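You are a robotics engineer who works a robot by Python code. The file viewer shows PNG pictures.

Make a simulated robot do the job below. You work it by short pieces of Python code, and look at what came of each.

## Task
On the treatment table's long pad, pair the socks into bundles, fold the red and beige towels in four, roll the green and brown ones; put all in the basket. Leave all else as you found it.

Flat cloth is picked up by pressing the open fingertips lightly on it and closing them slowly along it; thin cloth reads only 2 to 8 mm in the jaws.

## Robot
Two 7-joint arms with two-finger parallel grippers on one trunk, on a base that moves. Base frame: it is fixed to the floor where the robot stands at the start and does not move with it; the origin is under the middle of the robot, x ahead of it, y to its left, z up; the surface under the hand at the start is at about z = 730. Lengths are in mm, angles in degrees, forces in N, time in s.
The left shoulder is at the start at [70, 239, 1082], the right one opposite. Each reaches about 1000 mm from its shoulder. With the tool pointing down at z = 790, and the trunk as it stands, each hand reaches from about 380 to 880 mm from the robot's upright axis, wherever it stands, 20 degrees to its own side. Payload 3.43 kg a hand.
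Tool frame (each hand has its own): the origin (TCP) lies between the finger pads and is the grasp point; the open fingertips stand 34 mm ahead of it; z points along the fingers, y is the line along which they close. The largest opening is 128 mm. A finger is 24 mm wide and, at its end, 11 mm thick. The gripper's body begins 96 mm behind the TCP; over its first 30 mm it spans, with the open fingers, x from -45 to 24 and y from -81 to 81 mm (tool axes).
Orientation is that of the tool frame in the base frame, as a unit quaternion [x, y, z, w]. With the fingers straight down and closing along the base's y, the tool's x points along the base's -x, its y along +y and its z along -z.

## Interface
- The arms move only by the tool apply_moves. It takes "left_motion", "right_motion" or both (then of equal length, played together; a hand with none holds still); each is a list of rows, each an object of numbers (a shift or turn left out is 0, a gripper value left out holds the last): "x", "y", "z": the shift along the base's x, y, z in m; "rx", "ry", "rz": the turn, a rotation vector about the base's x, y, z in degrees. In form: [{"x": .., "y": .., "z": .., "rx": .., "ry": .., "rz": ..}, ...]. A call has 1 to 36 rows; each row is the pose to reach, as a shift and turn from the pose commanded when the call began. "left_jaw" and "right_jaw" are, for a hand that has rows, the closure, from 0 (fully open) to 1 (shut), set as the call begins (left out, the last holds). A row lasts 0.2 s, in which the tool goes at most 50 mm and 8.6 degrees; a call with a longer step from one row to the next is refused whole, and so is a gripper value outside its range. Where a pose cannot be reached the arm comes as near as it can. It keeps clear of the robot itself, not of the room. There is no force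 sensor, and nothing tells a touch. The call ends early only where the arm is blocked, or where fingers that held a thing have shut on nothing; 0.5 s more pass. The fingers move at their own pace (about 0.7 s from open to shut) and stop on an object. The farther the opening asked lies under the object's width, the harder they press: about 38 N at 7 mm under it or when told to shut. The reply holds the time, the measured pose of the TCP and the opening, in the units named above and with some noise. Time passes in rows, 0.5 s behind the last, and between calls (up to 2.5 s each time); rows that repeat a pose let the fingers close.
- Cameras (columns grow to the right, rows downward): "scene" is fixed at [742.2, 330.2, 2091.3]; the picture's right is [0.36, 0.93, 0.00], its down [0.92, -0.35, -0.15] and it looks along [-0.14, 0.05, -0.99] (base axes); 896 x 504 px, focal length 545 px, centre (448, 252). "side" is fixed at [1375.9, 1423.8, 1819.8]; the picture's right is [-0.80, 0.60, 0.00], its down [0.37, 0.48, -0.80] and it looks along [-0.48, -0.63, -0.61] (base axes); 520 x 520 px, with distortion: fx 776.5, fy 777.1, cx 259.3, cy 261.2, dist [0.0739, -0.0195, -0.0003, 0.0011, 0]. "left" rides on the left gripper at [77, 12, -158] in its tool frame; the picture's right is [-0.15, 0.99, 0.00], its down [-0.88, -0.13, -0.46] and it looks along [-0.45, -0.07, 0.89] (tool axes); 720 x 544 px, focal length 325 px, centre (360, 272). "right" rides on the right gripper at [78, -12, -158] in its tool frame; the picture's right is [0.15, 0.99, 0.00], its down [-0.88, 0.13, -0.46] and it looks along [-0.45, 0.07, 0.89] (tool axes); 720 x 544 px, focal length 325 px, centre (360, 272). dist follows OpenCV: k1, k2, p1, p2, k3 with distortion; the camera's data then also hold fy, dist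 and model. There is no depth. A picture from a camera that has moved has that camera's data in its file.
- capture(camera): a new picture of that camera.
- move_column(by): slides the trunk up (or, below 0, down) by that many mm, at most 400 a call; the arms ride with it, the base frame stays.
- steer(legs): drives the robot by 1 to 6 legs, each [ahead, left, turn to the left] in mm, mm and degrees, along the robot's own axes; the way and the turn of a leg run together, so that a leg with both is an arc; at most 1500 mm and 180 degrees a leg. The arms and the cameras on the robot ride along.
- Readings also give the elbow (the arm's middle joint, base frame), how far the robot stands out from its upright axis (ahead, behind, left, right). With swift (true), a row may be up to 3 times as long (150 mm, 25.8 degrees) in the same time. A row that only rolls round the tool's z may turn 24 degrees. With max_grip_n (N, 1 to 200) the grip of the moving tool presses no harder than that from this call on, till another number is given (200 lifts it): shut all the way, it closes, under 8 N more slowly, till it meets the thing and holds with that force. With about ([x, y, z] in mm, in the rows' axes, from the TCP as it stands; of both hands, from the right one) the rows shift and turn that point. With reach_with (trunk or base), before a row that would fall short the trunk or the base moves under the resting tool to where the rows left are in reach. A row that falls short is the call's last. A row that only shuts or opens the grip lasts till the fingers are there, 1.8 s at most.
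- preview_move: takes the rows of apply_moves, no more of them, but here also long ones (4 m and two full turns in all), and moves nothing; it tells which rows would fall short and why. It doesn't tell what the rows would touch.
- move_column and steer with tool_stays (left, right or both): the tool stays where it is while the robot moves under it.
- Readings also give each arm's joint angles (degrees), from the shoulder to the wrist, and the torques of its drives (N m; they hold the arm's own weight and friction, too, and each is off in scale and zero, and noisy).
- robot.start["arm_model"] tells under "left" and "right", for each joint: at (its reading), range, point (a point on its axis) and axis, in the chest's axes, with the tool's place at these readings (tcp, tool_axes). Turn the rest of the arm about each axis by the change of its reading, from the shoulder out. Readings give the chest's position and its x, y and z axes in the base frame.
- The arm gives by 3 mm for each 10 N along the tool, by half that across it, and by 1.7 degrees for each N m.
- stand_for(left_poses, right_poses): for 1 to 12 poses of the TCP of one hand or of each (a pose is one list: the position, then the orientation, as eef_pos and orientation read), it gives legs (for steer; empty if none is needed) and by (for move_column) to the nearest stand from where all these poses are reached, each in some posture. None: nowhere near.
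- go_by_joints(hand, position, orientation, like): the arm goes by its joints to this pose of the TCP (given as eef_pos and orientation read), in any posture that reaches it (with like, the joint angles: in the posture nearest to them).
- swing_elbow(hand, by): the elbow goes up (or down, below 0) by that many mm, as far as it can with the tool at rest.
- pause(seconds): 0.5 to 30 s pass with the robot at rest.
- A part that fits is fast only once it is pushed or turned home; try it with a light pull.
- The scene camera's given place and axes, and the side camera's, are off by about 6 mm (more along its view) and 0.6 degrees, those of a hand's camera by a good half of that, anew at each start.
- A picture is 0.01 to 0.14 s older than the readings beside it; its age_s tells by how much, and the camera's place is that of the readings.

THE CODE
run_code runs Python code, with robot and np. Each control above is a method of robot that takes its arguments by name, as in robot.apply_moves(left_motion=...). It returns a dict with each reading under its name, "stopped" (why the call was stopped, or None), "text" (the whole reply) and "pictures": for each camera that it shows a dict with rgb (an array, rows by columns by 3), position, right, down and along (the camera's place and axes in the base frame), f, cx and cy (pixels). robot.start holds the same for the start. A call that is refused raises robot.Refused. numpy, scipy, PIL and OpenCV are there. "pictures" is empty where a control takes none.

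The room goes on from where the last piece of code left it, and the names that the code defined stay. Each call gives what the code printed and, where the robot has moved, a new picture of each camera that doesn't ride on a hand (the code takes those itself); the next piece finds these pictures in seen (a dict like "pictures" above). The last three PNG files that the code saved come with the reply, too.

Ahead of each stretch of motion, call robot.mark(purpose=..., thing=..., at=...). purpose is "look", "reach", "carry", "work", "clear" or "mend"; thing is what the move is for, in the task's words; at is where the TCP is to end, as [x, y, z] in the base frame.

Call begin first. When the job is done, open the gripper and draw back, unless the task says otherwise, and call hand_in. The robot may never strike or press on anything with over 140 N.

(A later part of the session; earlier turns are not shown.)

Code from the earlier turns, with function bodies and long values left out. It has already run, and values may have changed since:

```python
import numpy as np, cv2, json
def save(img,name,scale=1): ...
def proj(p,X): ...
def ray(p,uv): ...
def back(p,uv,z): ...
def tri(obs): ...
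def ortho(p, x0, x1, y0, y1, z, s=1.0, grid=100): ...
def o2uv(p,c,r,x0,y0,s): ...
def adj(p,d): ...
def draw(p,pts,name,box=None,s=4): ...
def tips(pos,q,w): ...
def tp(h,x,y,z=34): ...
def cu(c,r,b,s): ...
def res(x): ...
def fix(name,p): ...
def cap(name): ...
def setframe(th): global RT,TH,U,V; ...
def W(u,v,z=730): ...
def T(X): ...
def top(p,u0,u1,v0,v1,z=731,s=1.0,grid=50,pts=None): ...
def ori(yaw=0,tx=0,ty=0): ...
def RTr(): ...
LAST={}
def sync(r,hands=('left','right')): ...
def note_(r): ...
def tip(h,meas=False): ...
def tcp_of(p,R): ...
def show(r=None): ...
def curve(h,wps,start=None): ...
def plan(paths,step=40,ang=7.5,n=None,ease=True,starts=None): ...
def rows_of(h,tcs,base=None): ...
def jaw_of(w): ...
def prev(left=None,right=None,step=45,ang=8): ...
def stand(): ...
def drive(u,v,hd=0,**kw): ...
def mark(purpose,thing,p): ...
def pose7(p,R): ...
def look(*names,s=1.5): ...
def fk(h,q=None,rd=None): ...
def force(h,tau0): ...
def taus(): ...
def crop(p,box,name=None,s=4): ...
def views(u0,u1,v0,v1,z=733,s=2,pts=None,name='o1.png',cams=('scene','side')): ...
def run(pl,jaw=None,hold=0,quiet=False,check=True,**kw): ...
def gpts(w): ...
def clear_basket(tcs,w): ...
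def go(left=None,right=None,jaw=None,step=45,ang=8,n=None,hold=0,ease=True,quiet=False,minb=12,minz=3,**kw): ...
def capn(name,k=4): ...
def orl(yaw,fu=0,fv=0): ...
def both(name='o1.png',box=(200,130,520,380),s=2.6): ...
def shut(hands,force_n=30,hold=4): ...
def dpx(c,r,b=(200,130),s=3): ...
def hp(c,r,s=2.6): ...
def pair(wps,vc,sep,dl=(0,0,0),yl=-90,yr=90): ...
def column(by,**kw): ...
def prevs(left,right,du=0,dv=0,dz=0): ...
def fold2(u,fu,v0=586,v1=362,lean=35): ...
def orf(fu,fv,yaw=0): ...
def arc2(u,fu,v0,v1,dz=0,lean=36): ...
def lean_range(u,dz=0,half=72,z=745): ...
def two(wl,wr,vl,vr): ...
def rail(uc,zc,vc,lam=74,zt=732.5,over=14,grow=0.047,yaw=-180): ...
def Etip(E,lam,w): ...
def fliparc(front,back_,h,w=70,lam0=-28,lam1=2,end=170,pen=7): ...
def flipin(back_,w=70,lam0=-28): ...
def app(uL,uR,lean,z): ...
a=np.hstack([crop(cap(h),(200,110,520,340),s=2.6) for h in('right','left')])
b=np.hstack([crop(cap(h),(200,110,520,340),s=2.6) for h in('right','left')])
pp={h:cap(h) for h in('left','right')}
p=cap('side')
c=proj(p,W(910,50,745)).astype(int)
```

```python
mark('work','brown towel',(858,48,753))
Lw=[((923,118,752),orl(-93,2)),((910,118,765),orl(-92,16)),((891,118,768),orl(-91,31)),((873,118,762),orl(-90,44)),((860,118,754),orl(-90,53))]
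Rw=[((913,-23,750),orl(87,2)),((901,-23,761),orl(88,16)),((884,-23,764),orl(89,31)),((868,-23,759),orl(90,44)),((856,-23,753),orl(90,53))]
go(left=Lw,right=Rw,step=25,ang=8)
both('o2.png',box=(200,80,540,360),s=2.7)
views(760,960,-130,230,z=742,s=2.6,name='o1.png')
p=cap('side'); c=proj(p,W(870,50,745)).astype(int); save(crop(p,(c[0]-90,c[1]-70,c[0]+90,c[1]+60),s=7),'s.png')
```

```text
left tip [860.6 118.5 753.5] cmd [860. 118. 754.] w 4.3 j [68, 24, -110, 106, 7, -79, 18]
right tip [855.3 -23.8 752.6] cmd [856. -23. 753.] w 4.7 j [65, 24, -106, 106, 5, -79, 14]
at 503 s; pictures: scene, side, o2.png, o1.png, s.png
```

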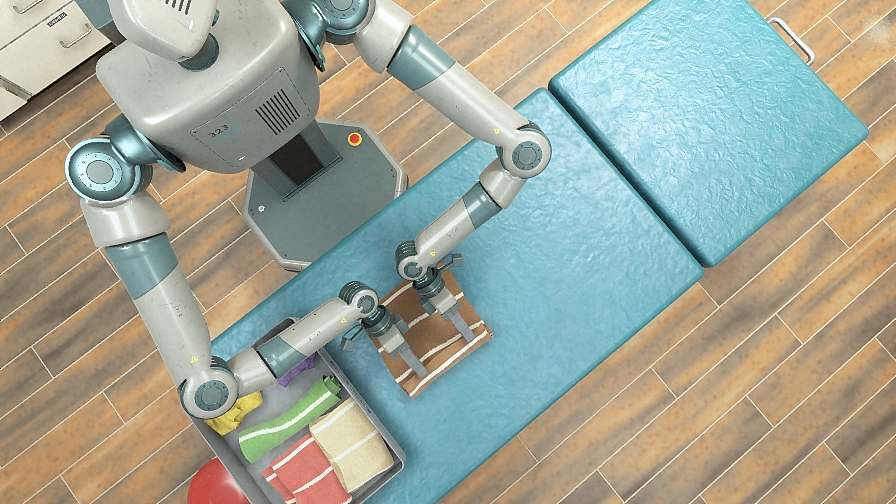

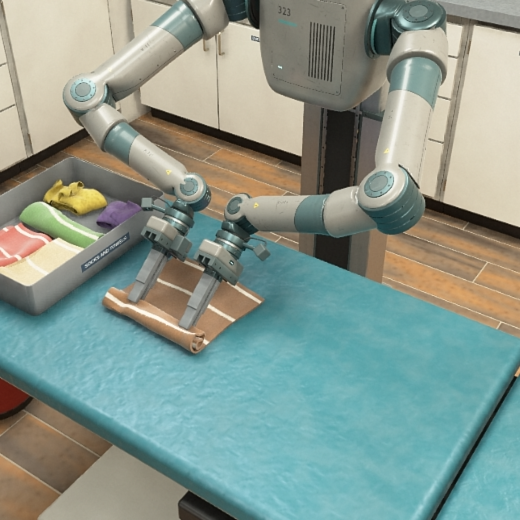

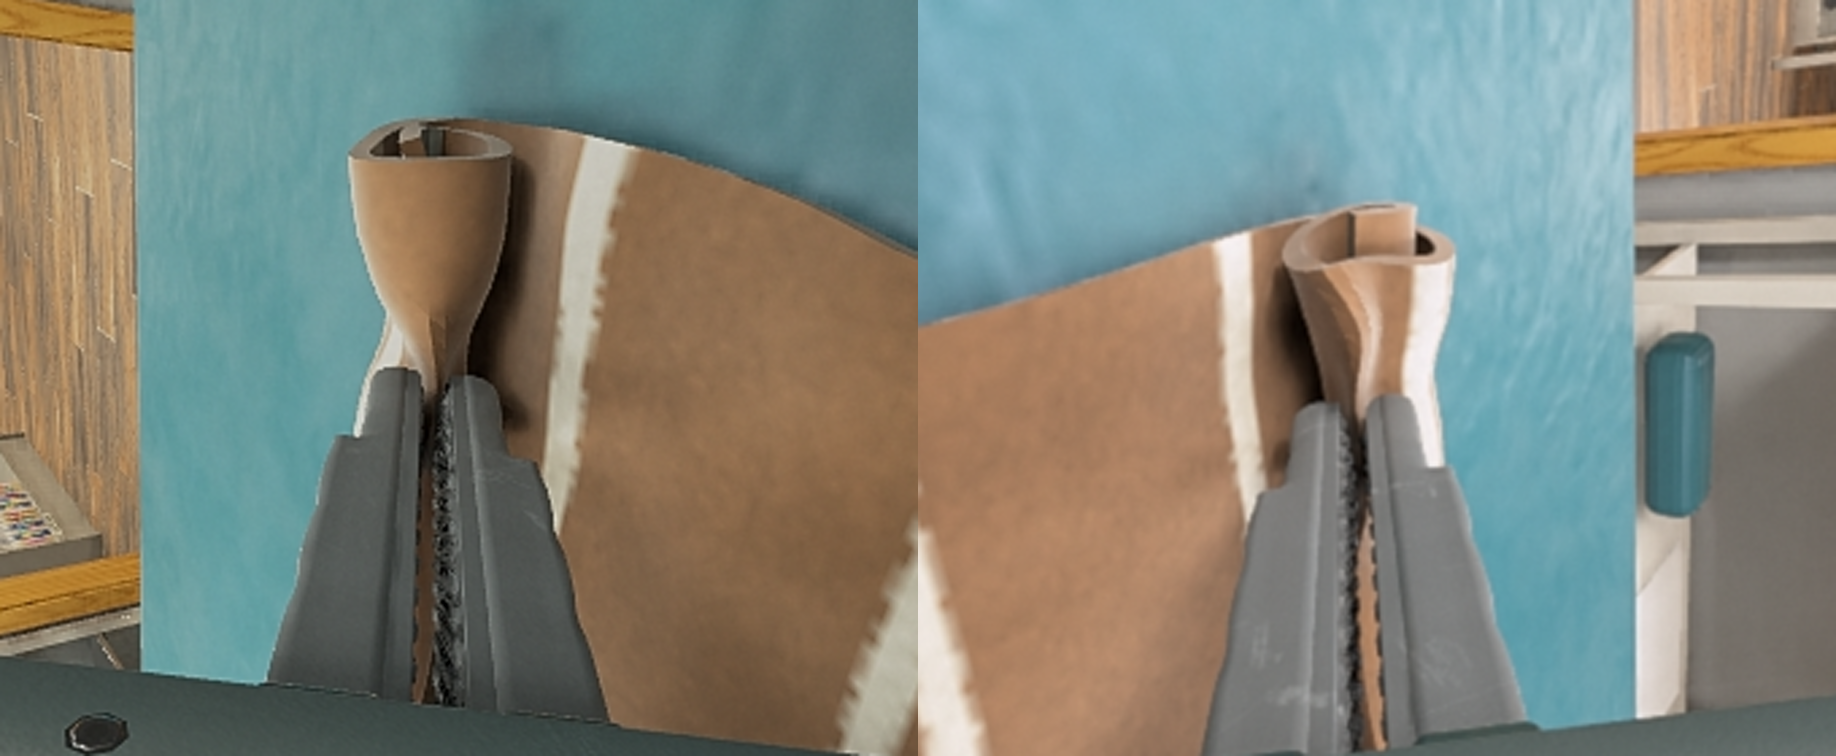

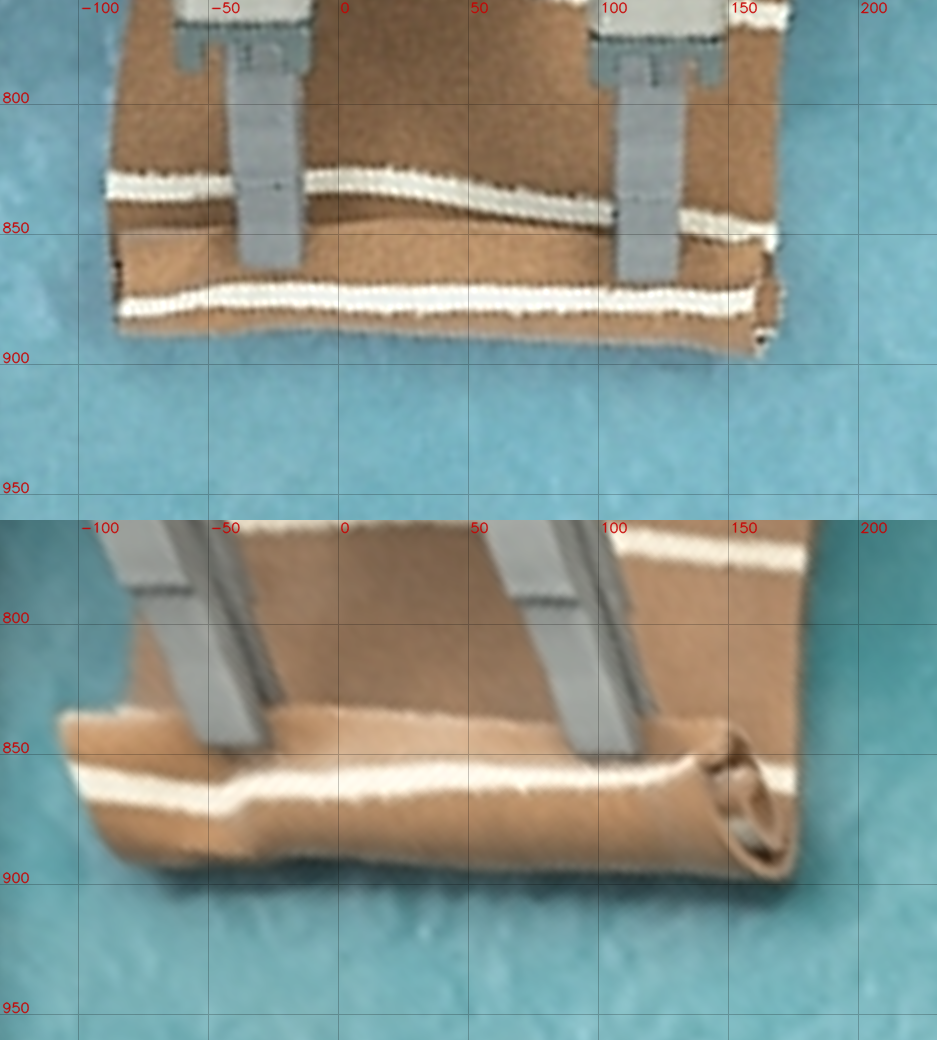

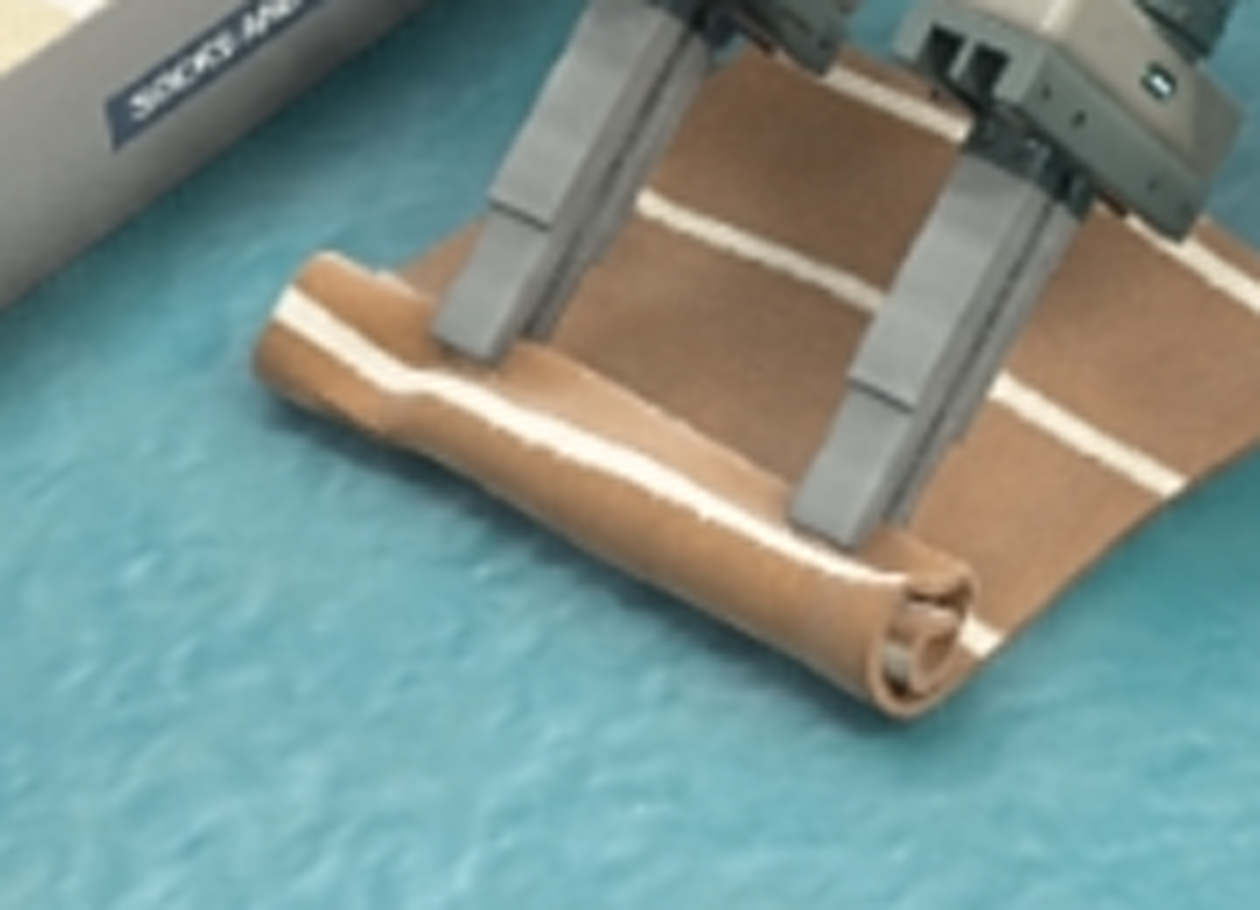

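```python
go(**two([(855,752,55)],[(849,751.5,55)],118,-23),n=1,quiet=True)
mark('clear','brown towel',(823,48,757))
go(**two([(854,753.5,55)],[(848,753.5,55)],118,-23),n=1,hold=1,jaw={'left':17,'right':17},quiet=True)
go(**two([(840,754,55),(826,757,51)],[(834,754,55),(820,757,51)],118,-23),step=12)
both('o2.png',box=(200,80,540,360),s=2.7)
views(760,960,-130,230,z=744,s=2.6,name='o1.png')
p=cap('side'); c=proj(p,W(870,50,745)).astype(int); save(crop(p,(c[0]-90,c[1]-70,c[0]+90,c[1]+60),s=7),'s.png')
```

```text
left tip [826.3 118.6 756.8] cmd [826. 118. 757.] w 17.6 j [68, 25, -110, 111, 8, -83, 17]
right tip [819.5 -24.1 756.2] cmd [820. -23. 757.] w 16.8 j [64, 25, -106, 112, 6, -84, 13]
at 505 s; pictures: scene, side, o2.png, o1.png, s.png
```

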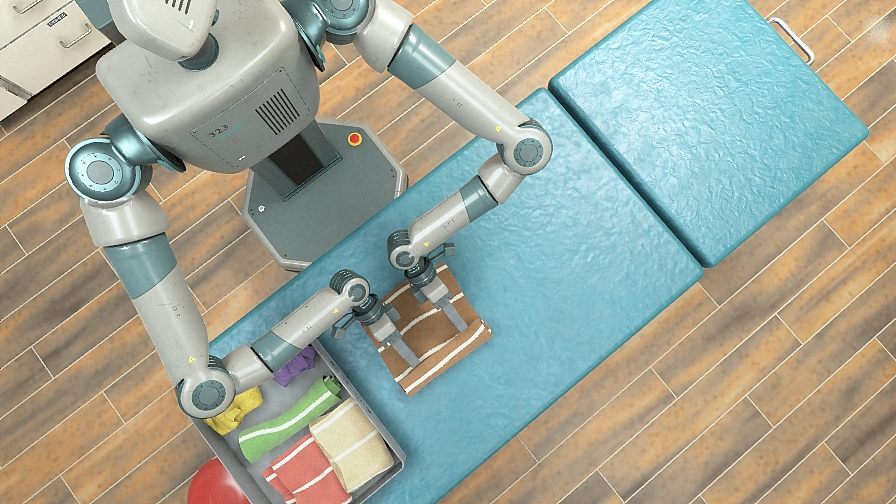

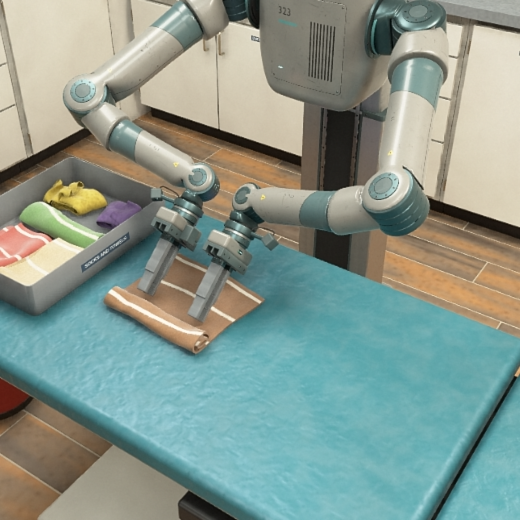

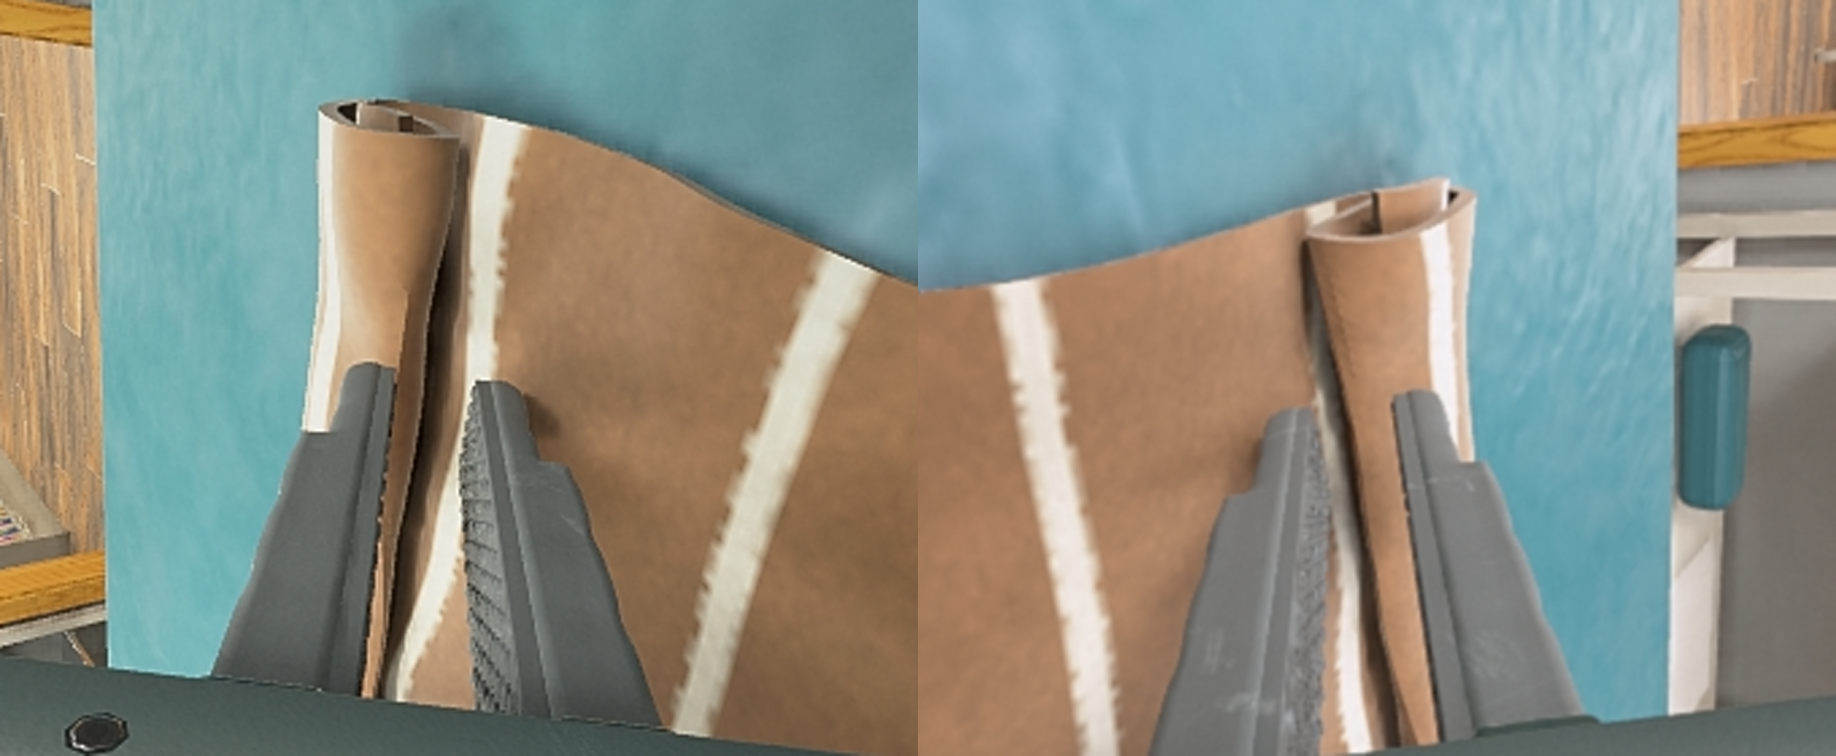

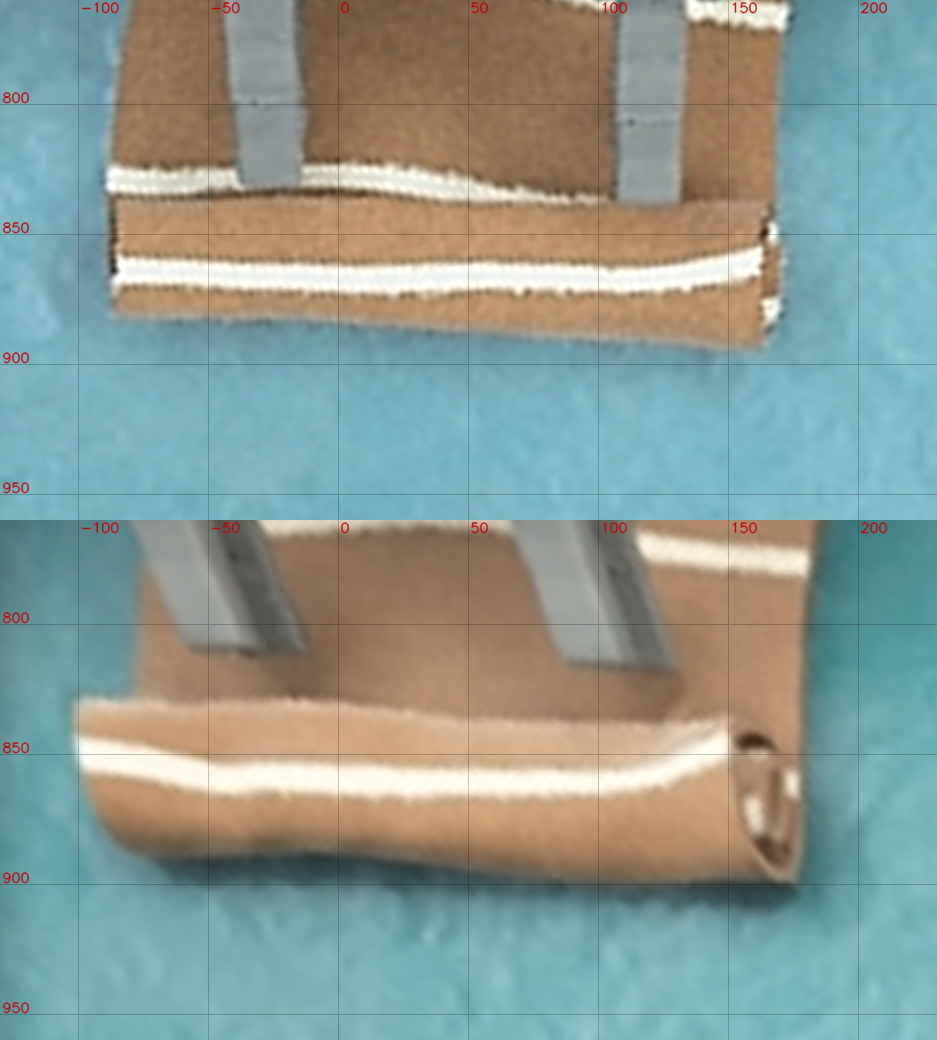

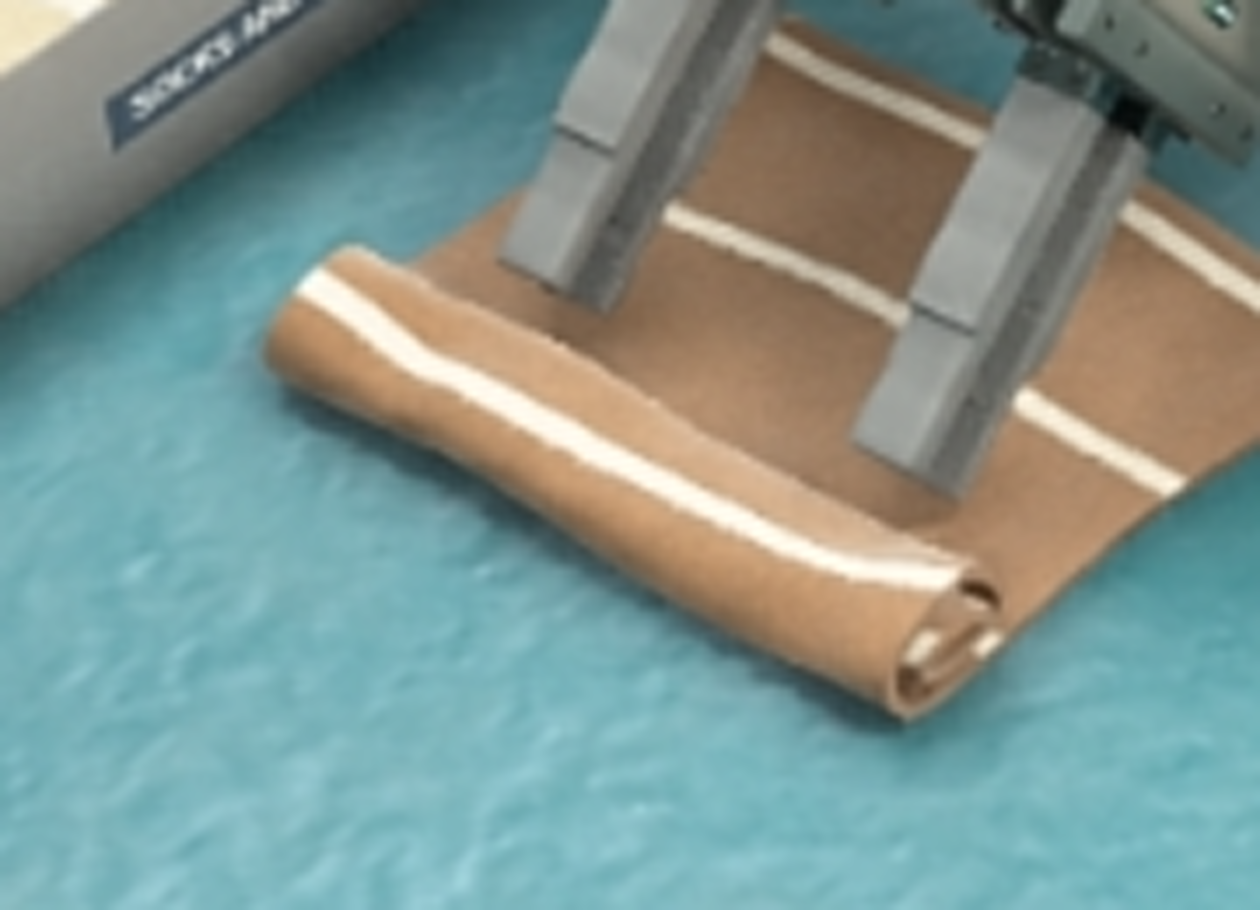

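```python
mark('reach','brown towel',(878,48,736))
go(**two([(824,772,42)],[(818,772,42)],118,-23),n=2,quiet=True)
go(**two([(846,786,16),(876,778,-7),(884,758,-11),(882,736,-11)],[(840,786,16),(868,778,-7),(876,758,-11),(874,736,-11)],117,-23),jaw={'left':35,'right':34},step=30)
a=np.hstack([crop(cap(h),(200,110,520,340),s=2.6) for h in('right','left')])
save(a,'o2.png')
```

```text
left tip [883.4 116.6 738.1] cmd [882. 117. 736.] w 35.5 j [75, 6, -94, 44, 90, -84, -52]
right tip [874.  -23.5 737.9] cmd [874. -23. 736.] w 33.9 j [73, 7, -90, 46, 86, -86, -51]
at 509 s; pictures: scene, side, o2.png
```

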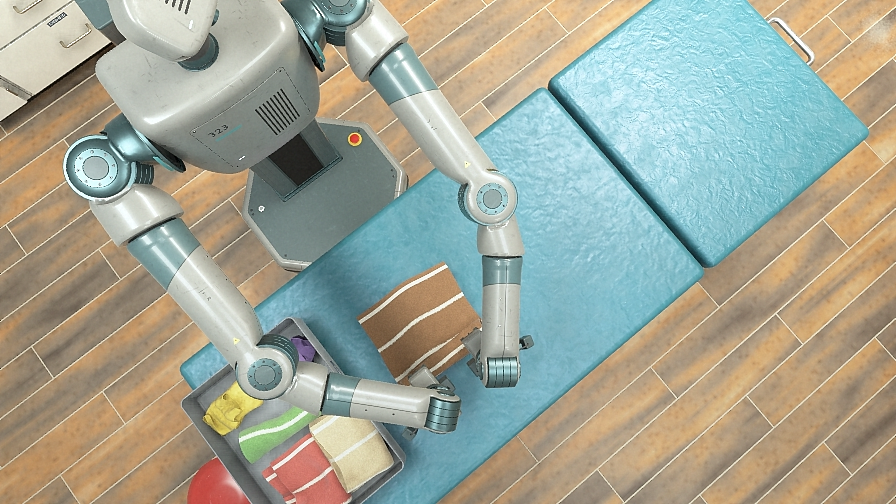

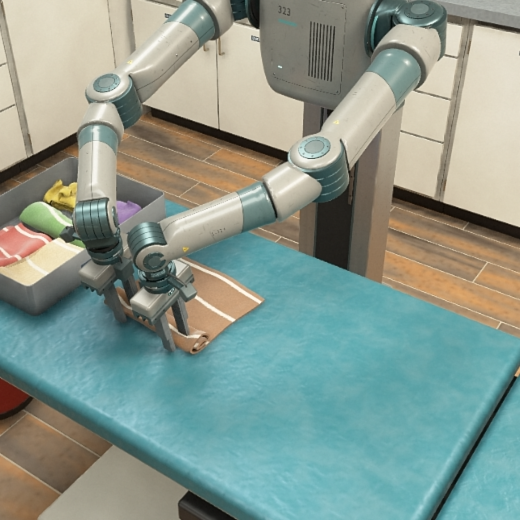

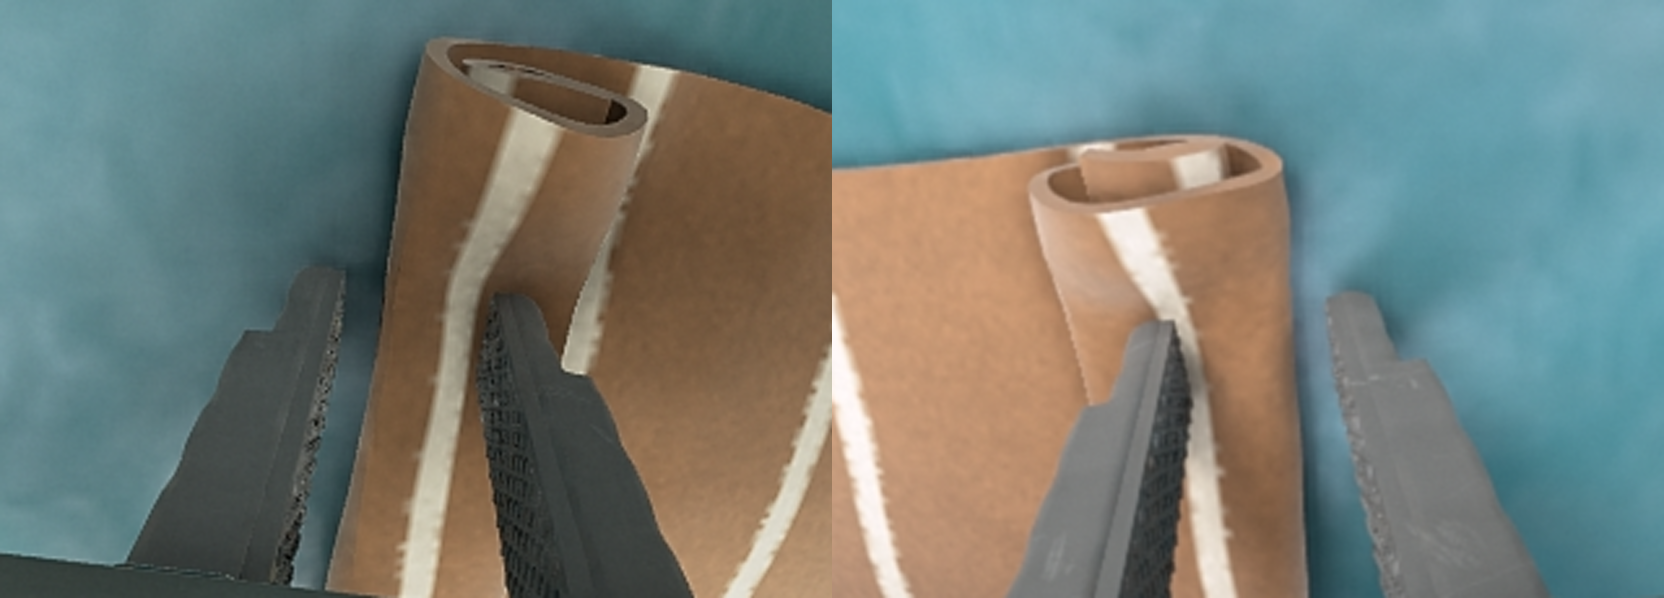

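```python
mark('work','brown towel',(878,48,736))
shut(['left','right'],force_n=20)
both('o2.png',box=(200,110,520,340),s=2.6)
pp={h:cap(h) for h in('left','right')}
save(np.hstack([top(pp['right'],750,930,-110,70,740,5,25),top(pp['left'],750,930,30,210,740,5,25)]),'o1.png')
```

```text
left tip [883.5 116.3 738.6] cmd [882. 117. 736.] w 4.7 j [75, 6, -95, 43, 92, -83, -52]
right tip [874.6 -22.4 738. ] cmd [874. -23. 736.] w 4.7 j [74, 6, -91, 46, 88, -85, -50]
at 512 s; pictures: scene, side, o2.png, o1.png
```

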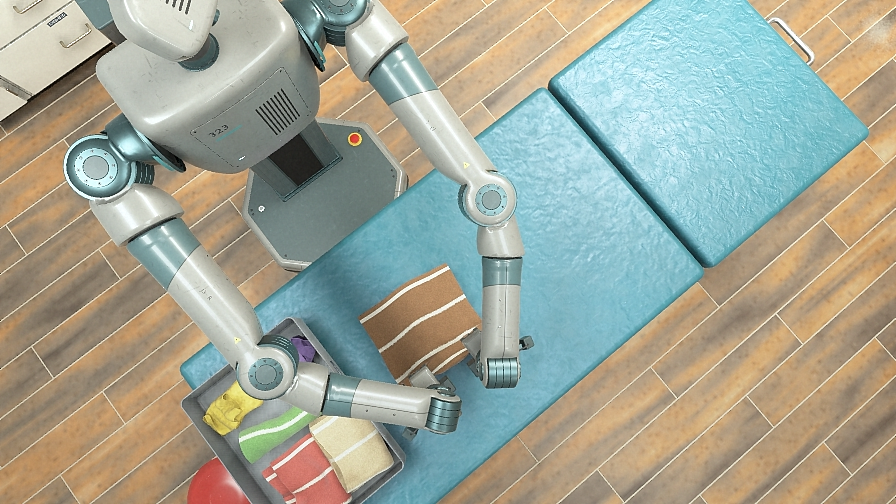

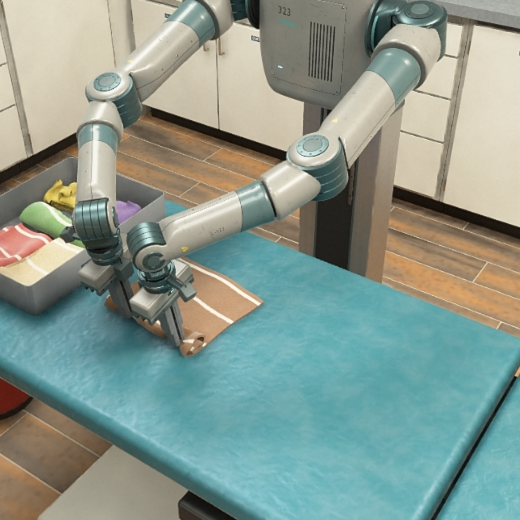

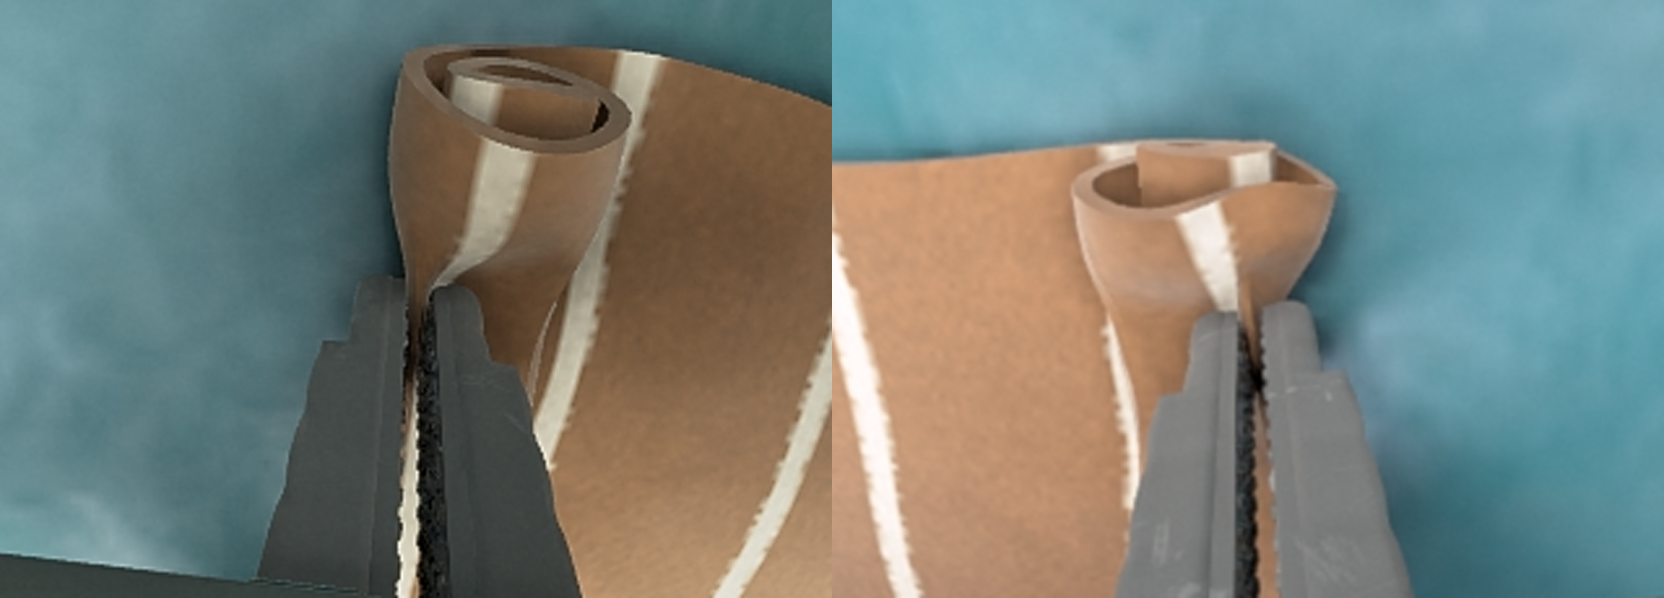

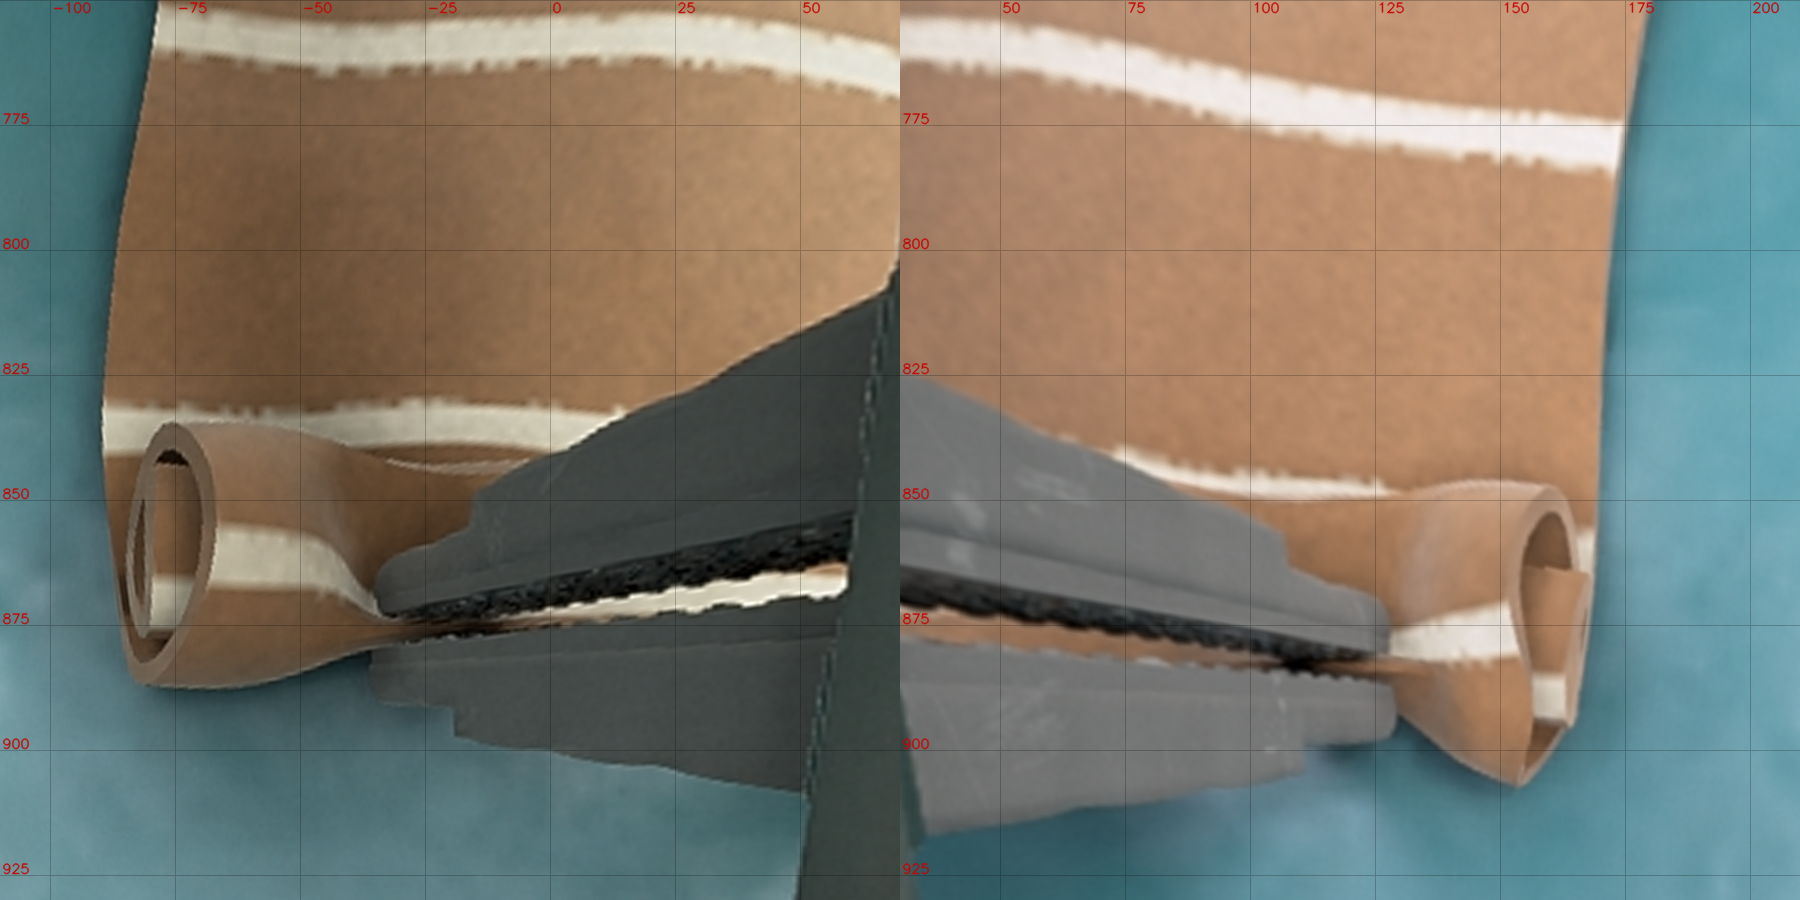

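```python
mark('work','brown towel',(800,47,753))
wl=[(881,755,1),(867,768,16),(845,771,31),(823,764,44),(806,753,54)]
wr=[(872,754,1),(858,766,16),(836,769,31),(814,763,44),(796,753,54)]
go(**two(wl,wr,117,-23),step=25,ang=8)
both('o2.png',box=(200,80,540,360),s=2.7)
views(720,920,-130,230,z=744,s=2.6,name='o1.png')
p=cap('side'); c=proj(p,W(820,50,745)).astype(int); save(crop(p,(c[0]-90,c[1]-70,c[0]+90,c[1]+60),s=7),'s.png')
```

```text
left tip [806.5 117.5 752.7] cmd [806. 117. 753.] w 4.3 j [68, 23, -115, 113, 3, -87, 23]
right tip [795.4 -23.7 752.8] cmd [796. -23. 753.] w 4.3 j [64, 24, -110, 114, 1, -88, 18]
at 515 s; pictures: scene, side, o2.png, o1.png, s.png
```

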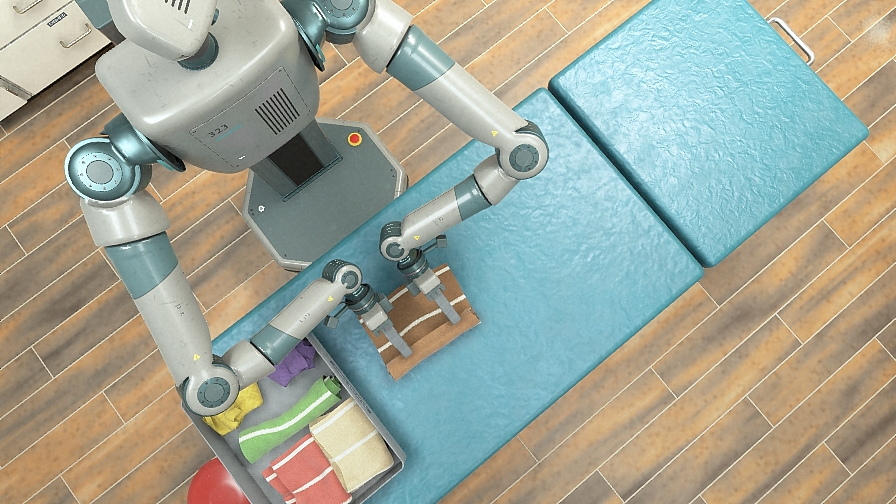

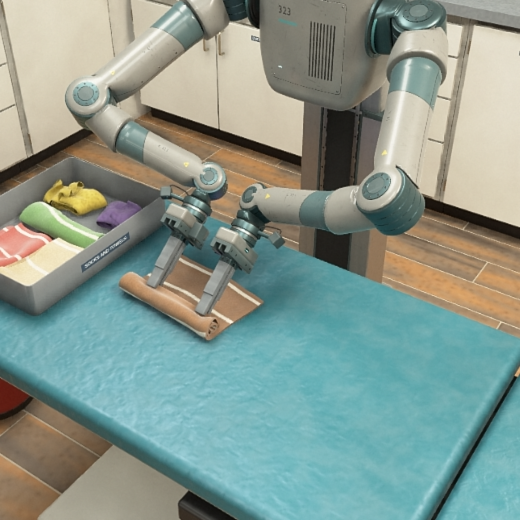

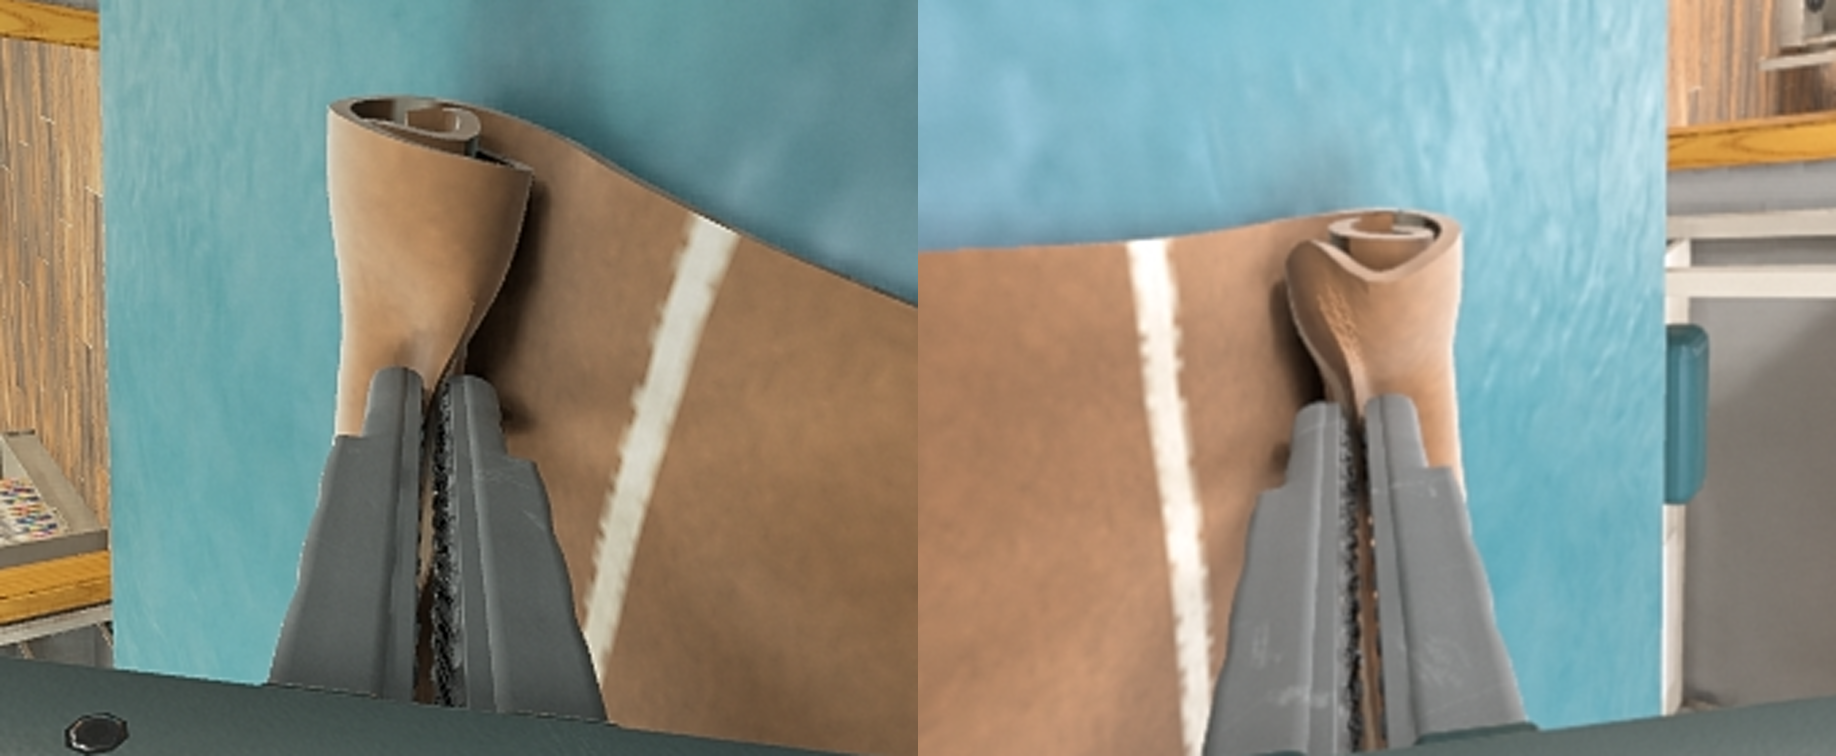

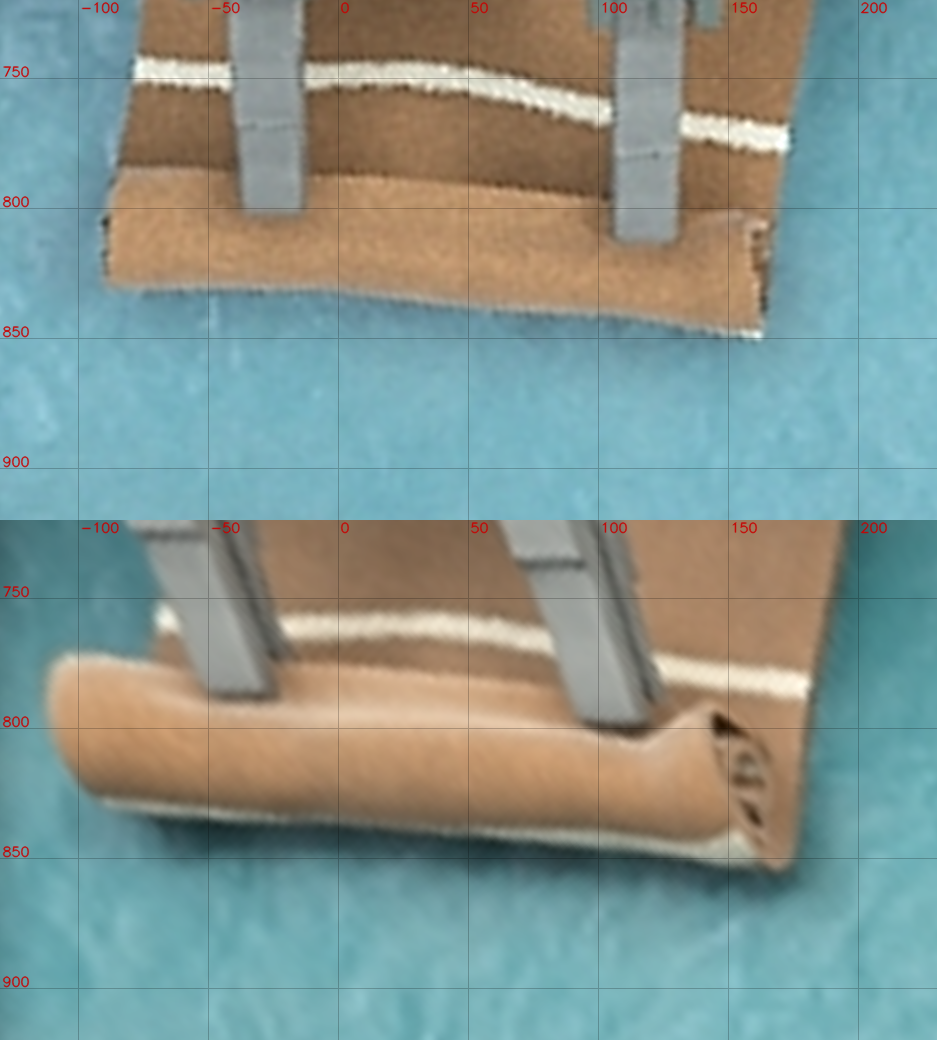

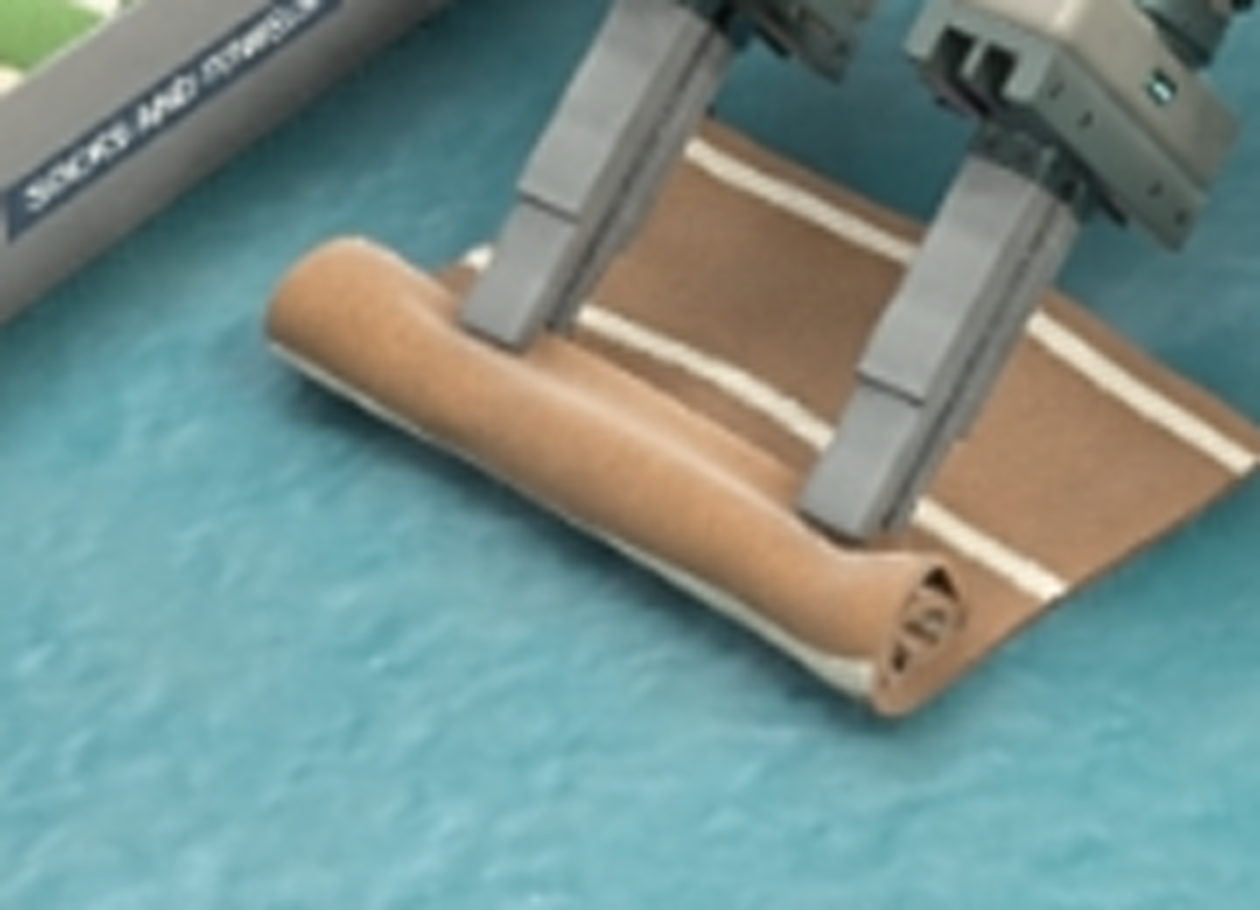

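```python
go(**two([(799,752,55)],[(789,752,55)],117,-23),n=1,quiet=True)
mark('clear','brown towel',(765,47,757))
go(**two([(798,754,55)],[(788,754,55)],117,-23),n=1,hold=1,jaw={'left':19,'right':19},quiet=True)
go(**two([(784,754.5,55),(769,757,51)],[(774,754.5,55),(759,757,51)],117,-23),step=12)
both('o2.png',box=(200,80,540,360),s=2.7)
views(700,900,-130,230,z=746,s=2.6,name='o1.png')
p=cap('side'); c=proj(p,W(810,50,745)).astype(int); save(crop(p,(c[0]-90,c[1]-70,c[0]+90,c[1]+60),s=7),'s.png')
```

```text
left tip [769.6 117.4 756.9] cmd [769. 117. 757.] w 19.1 j [68, 24, -115, 119, 6, -91, 23]
right tip [758.5 -23.7 756.7] cmd [759. -23. 757.] w 19.5 j [63, 25, -110, 120, 3, -92, 18]
at 518 s; pictures: scene, side, o2.png, o1.png, s.png
```

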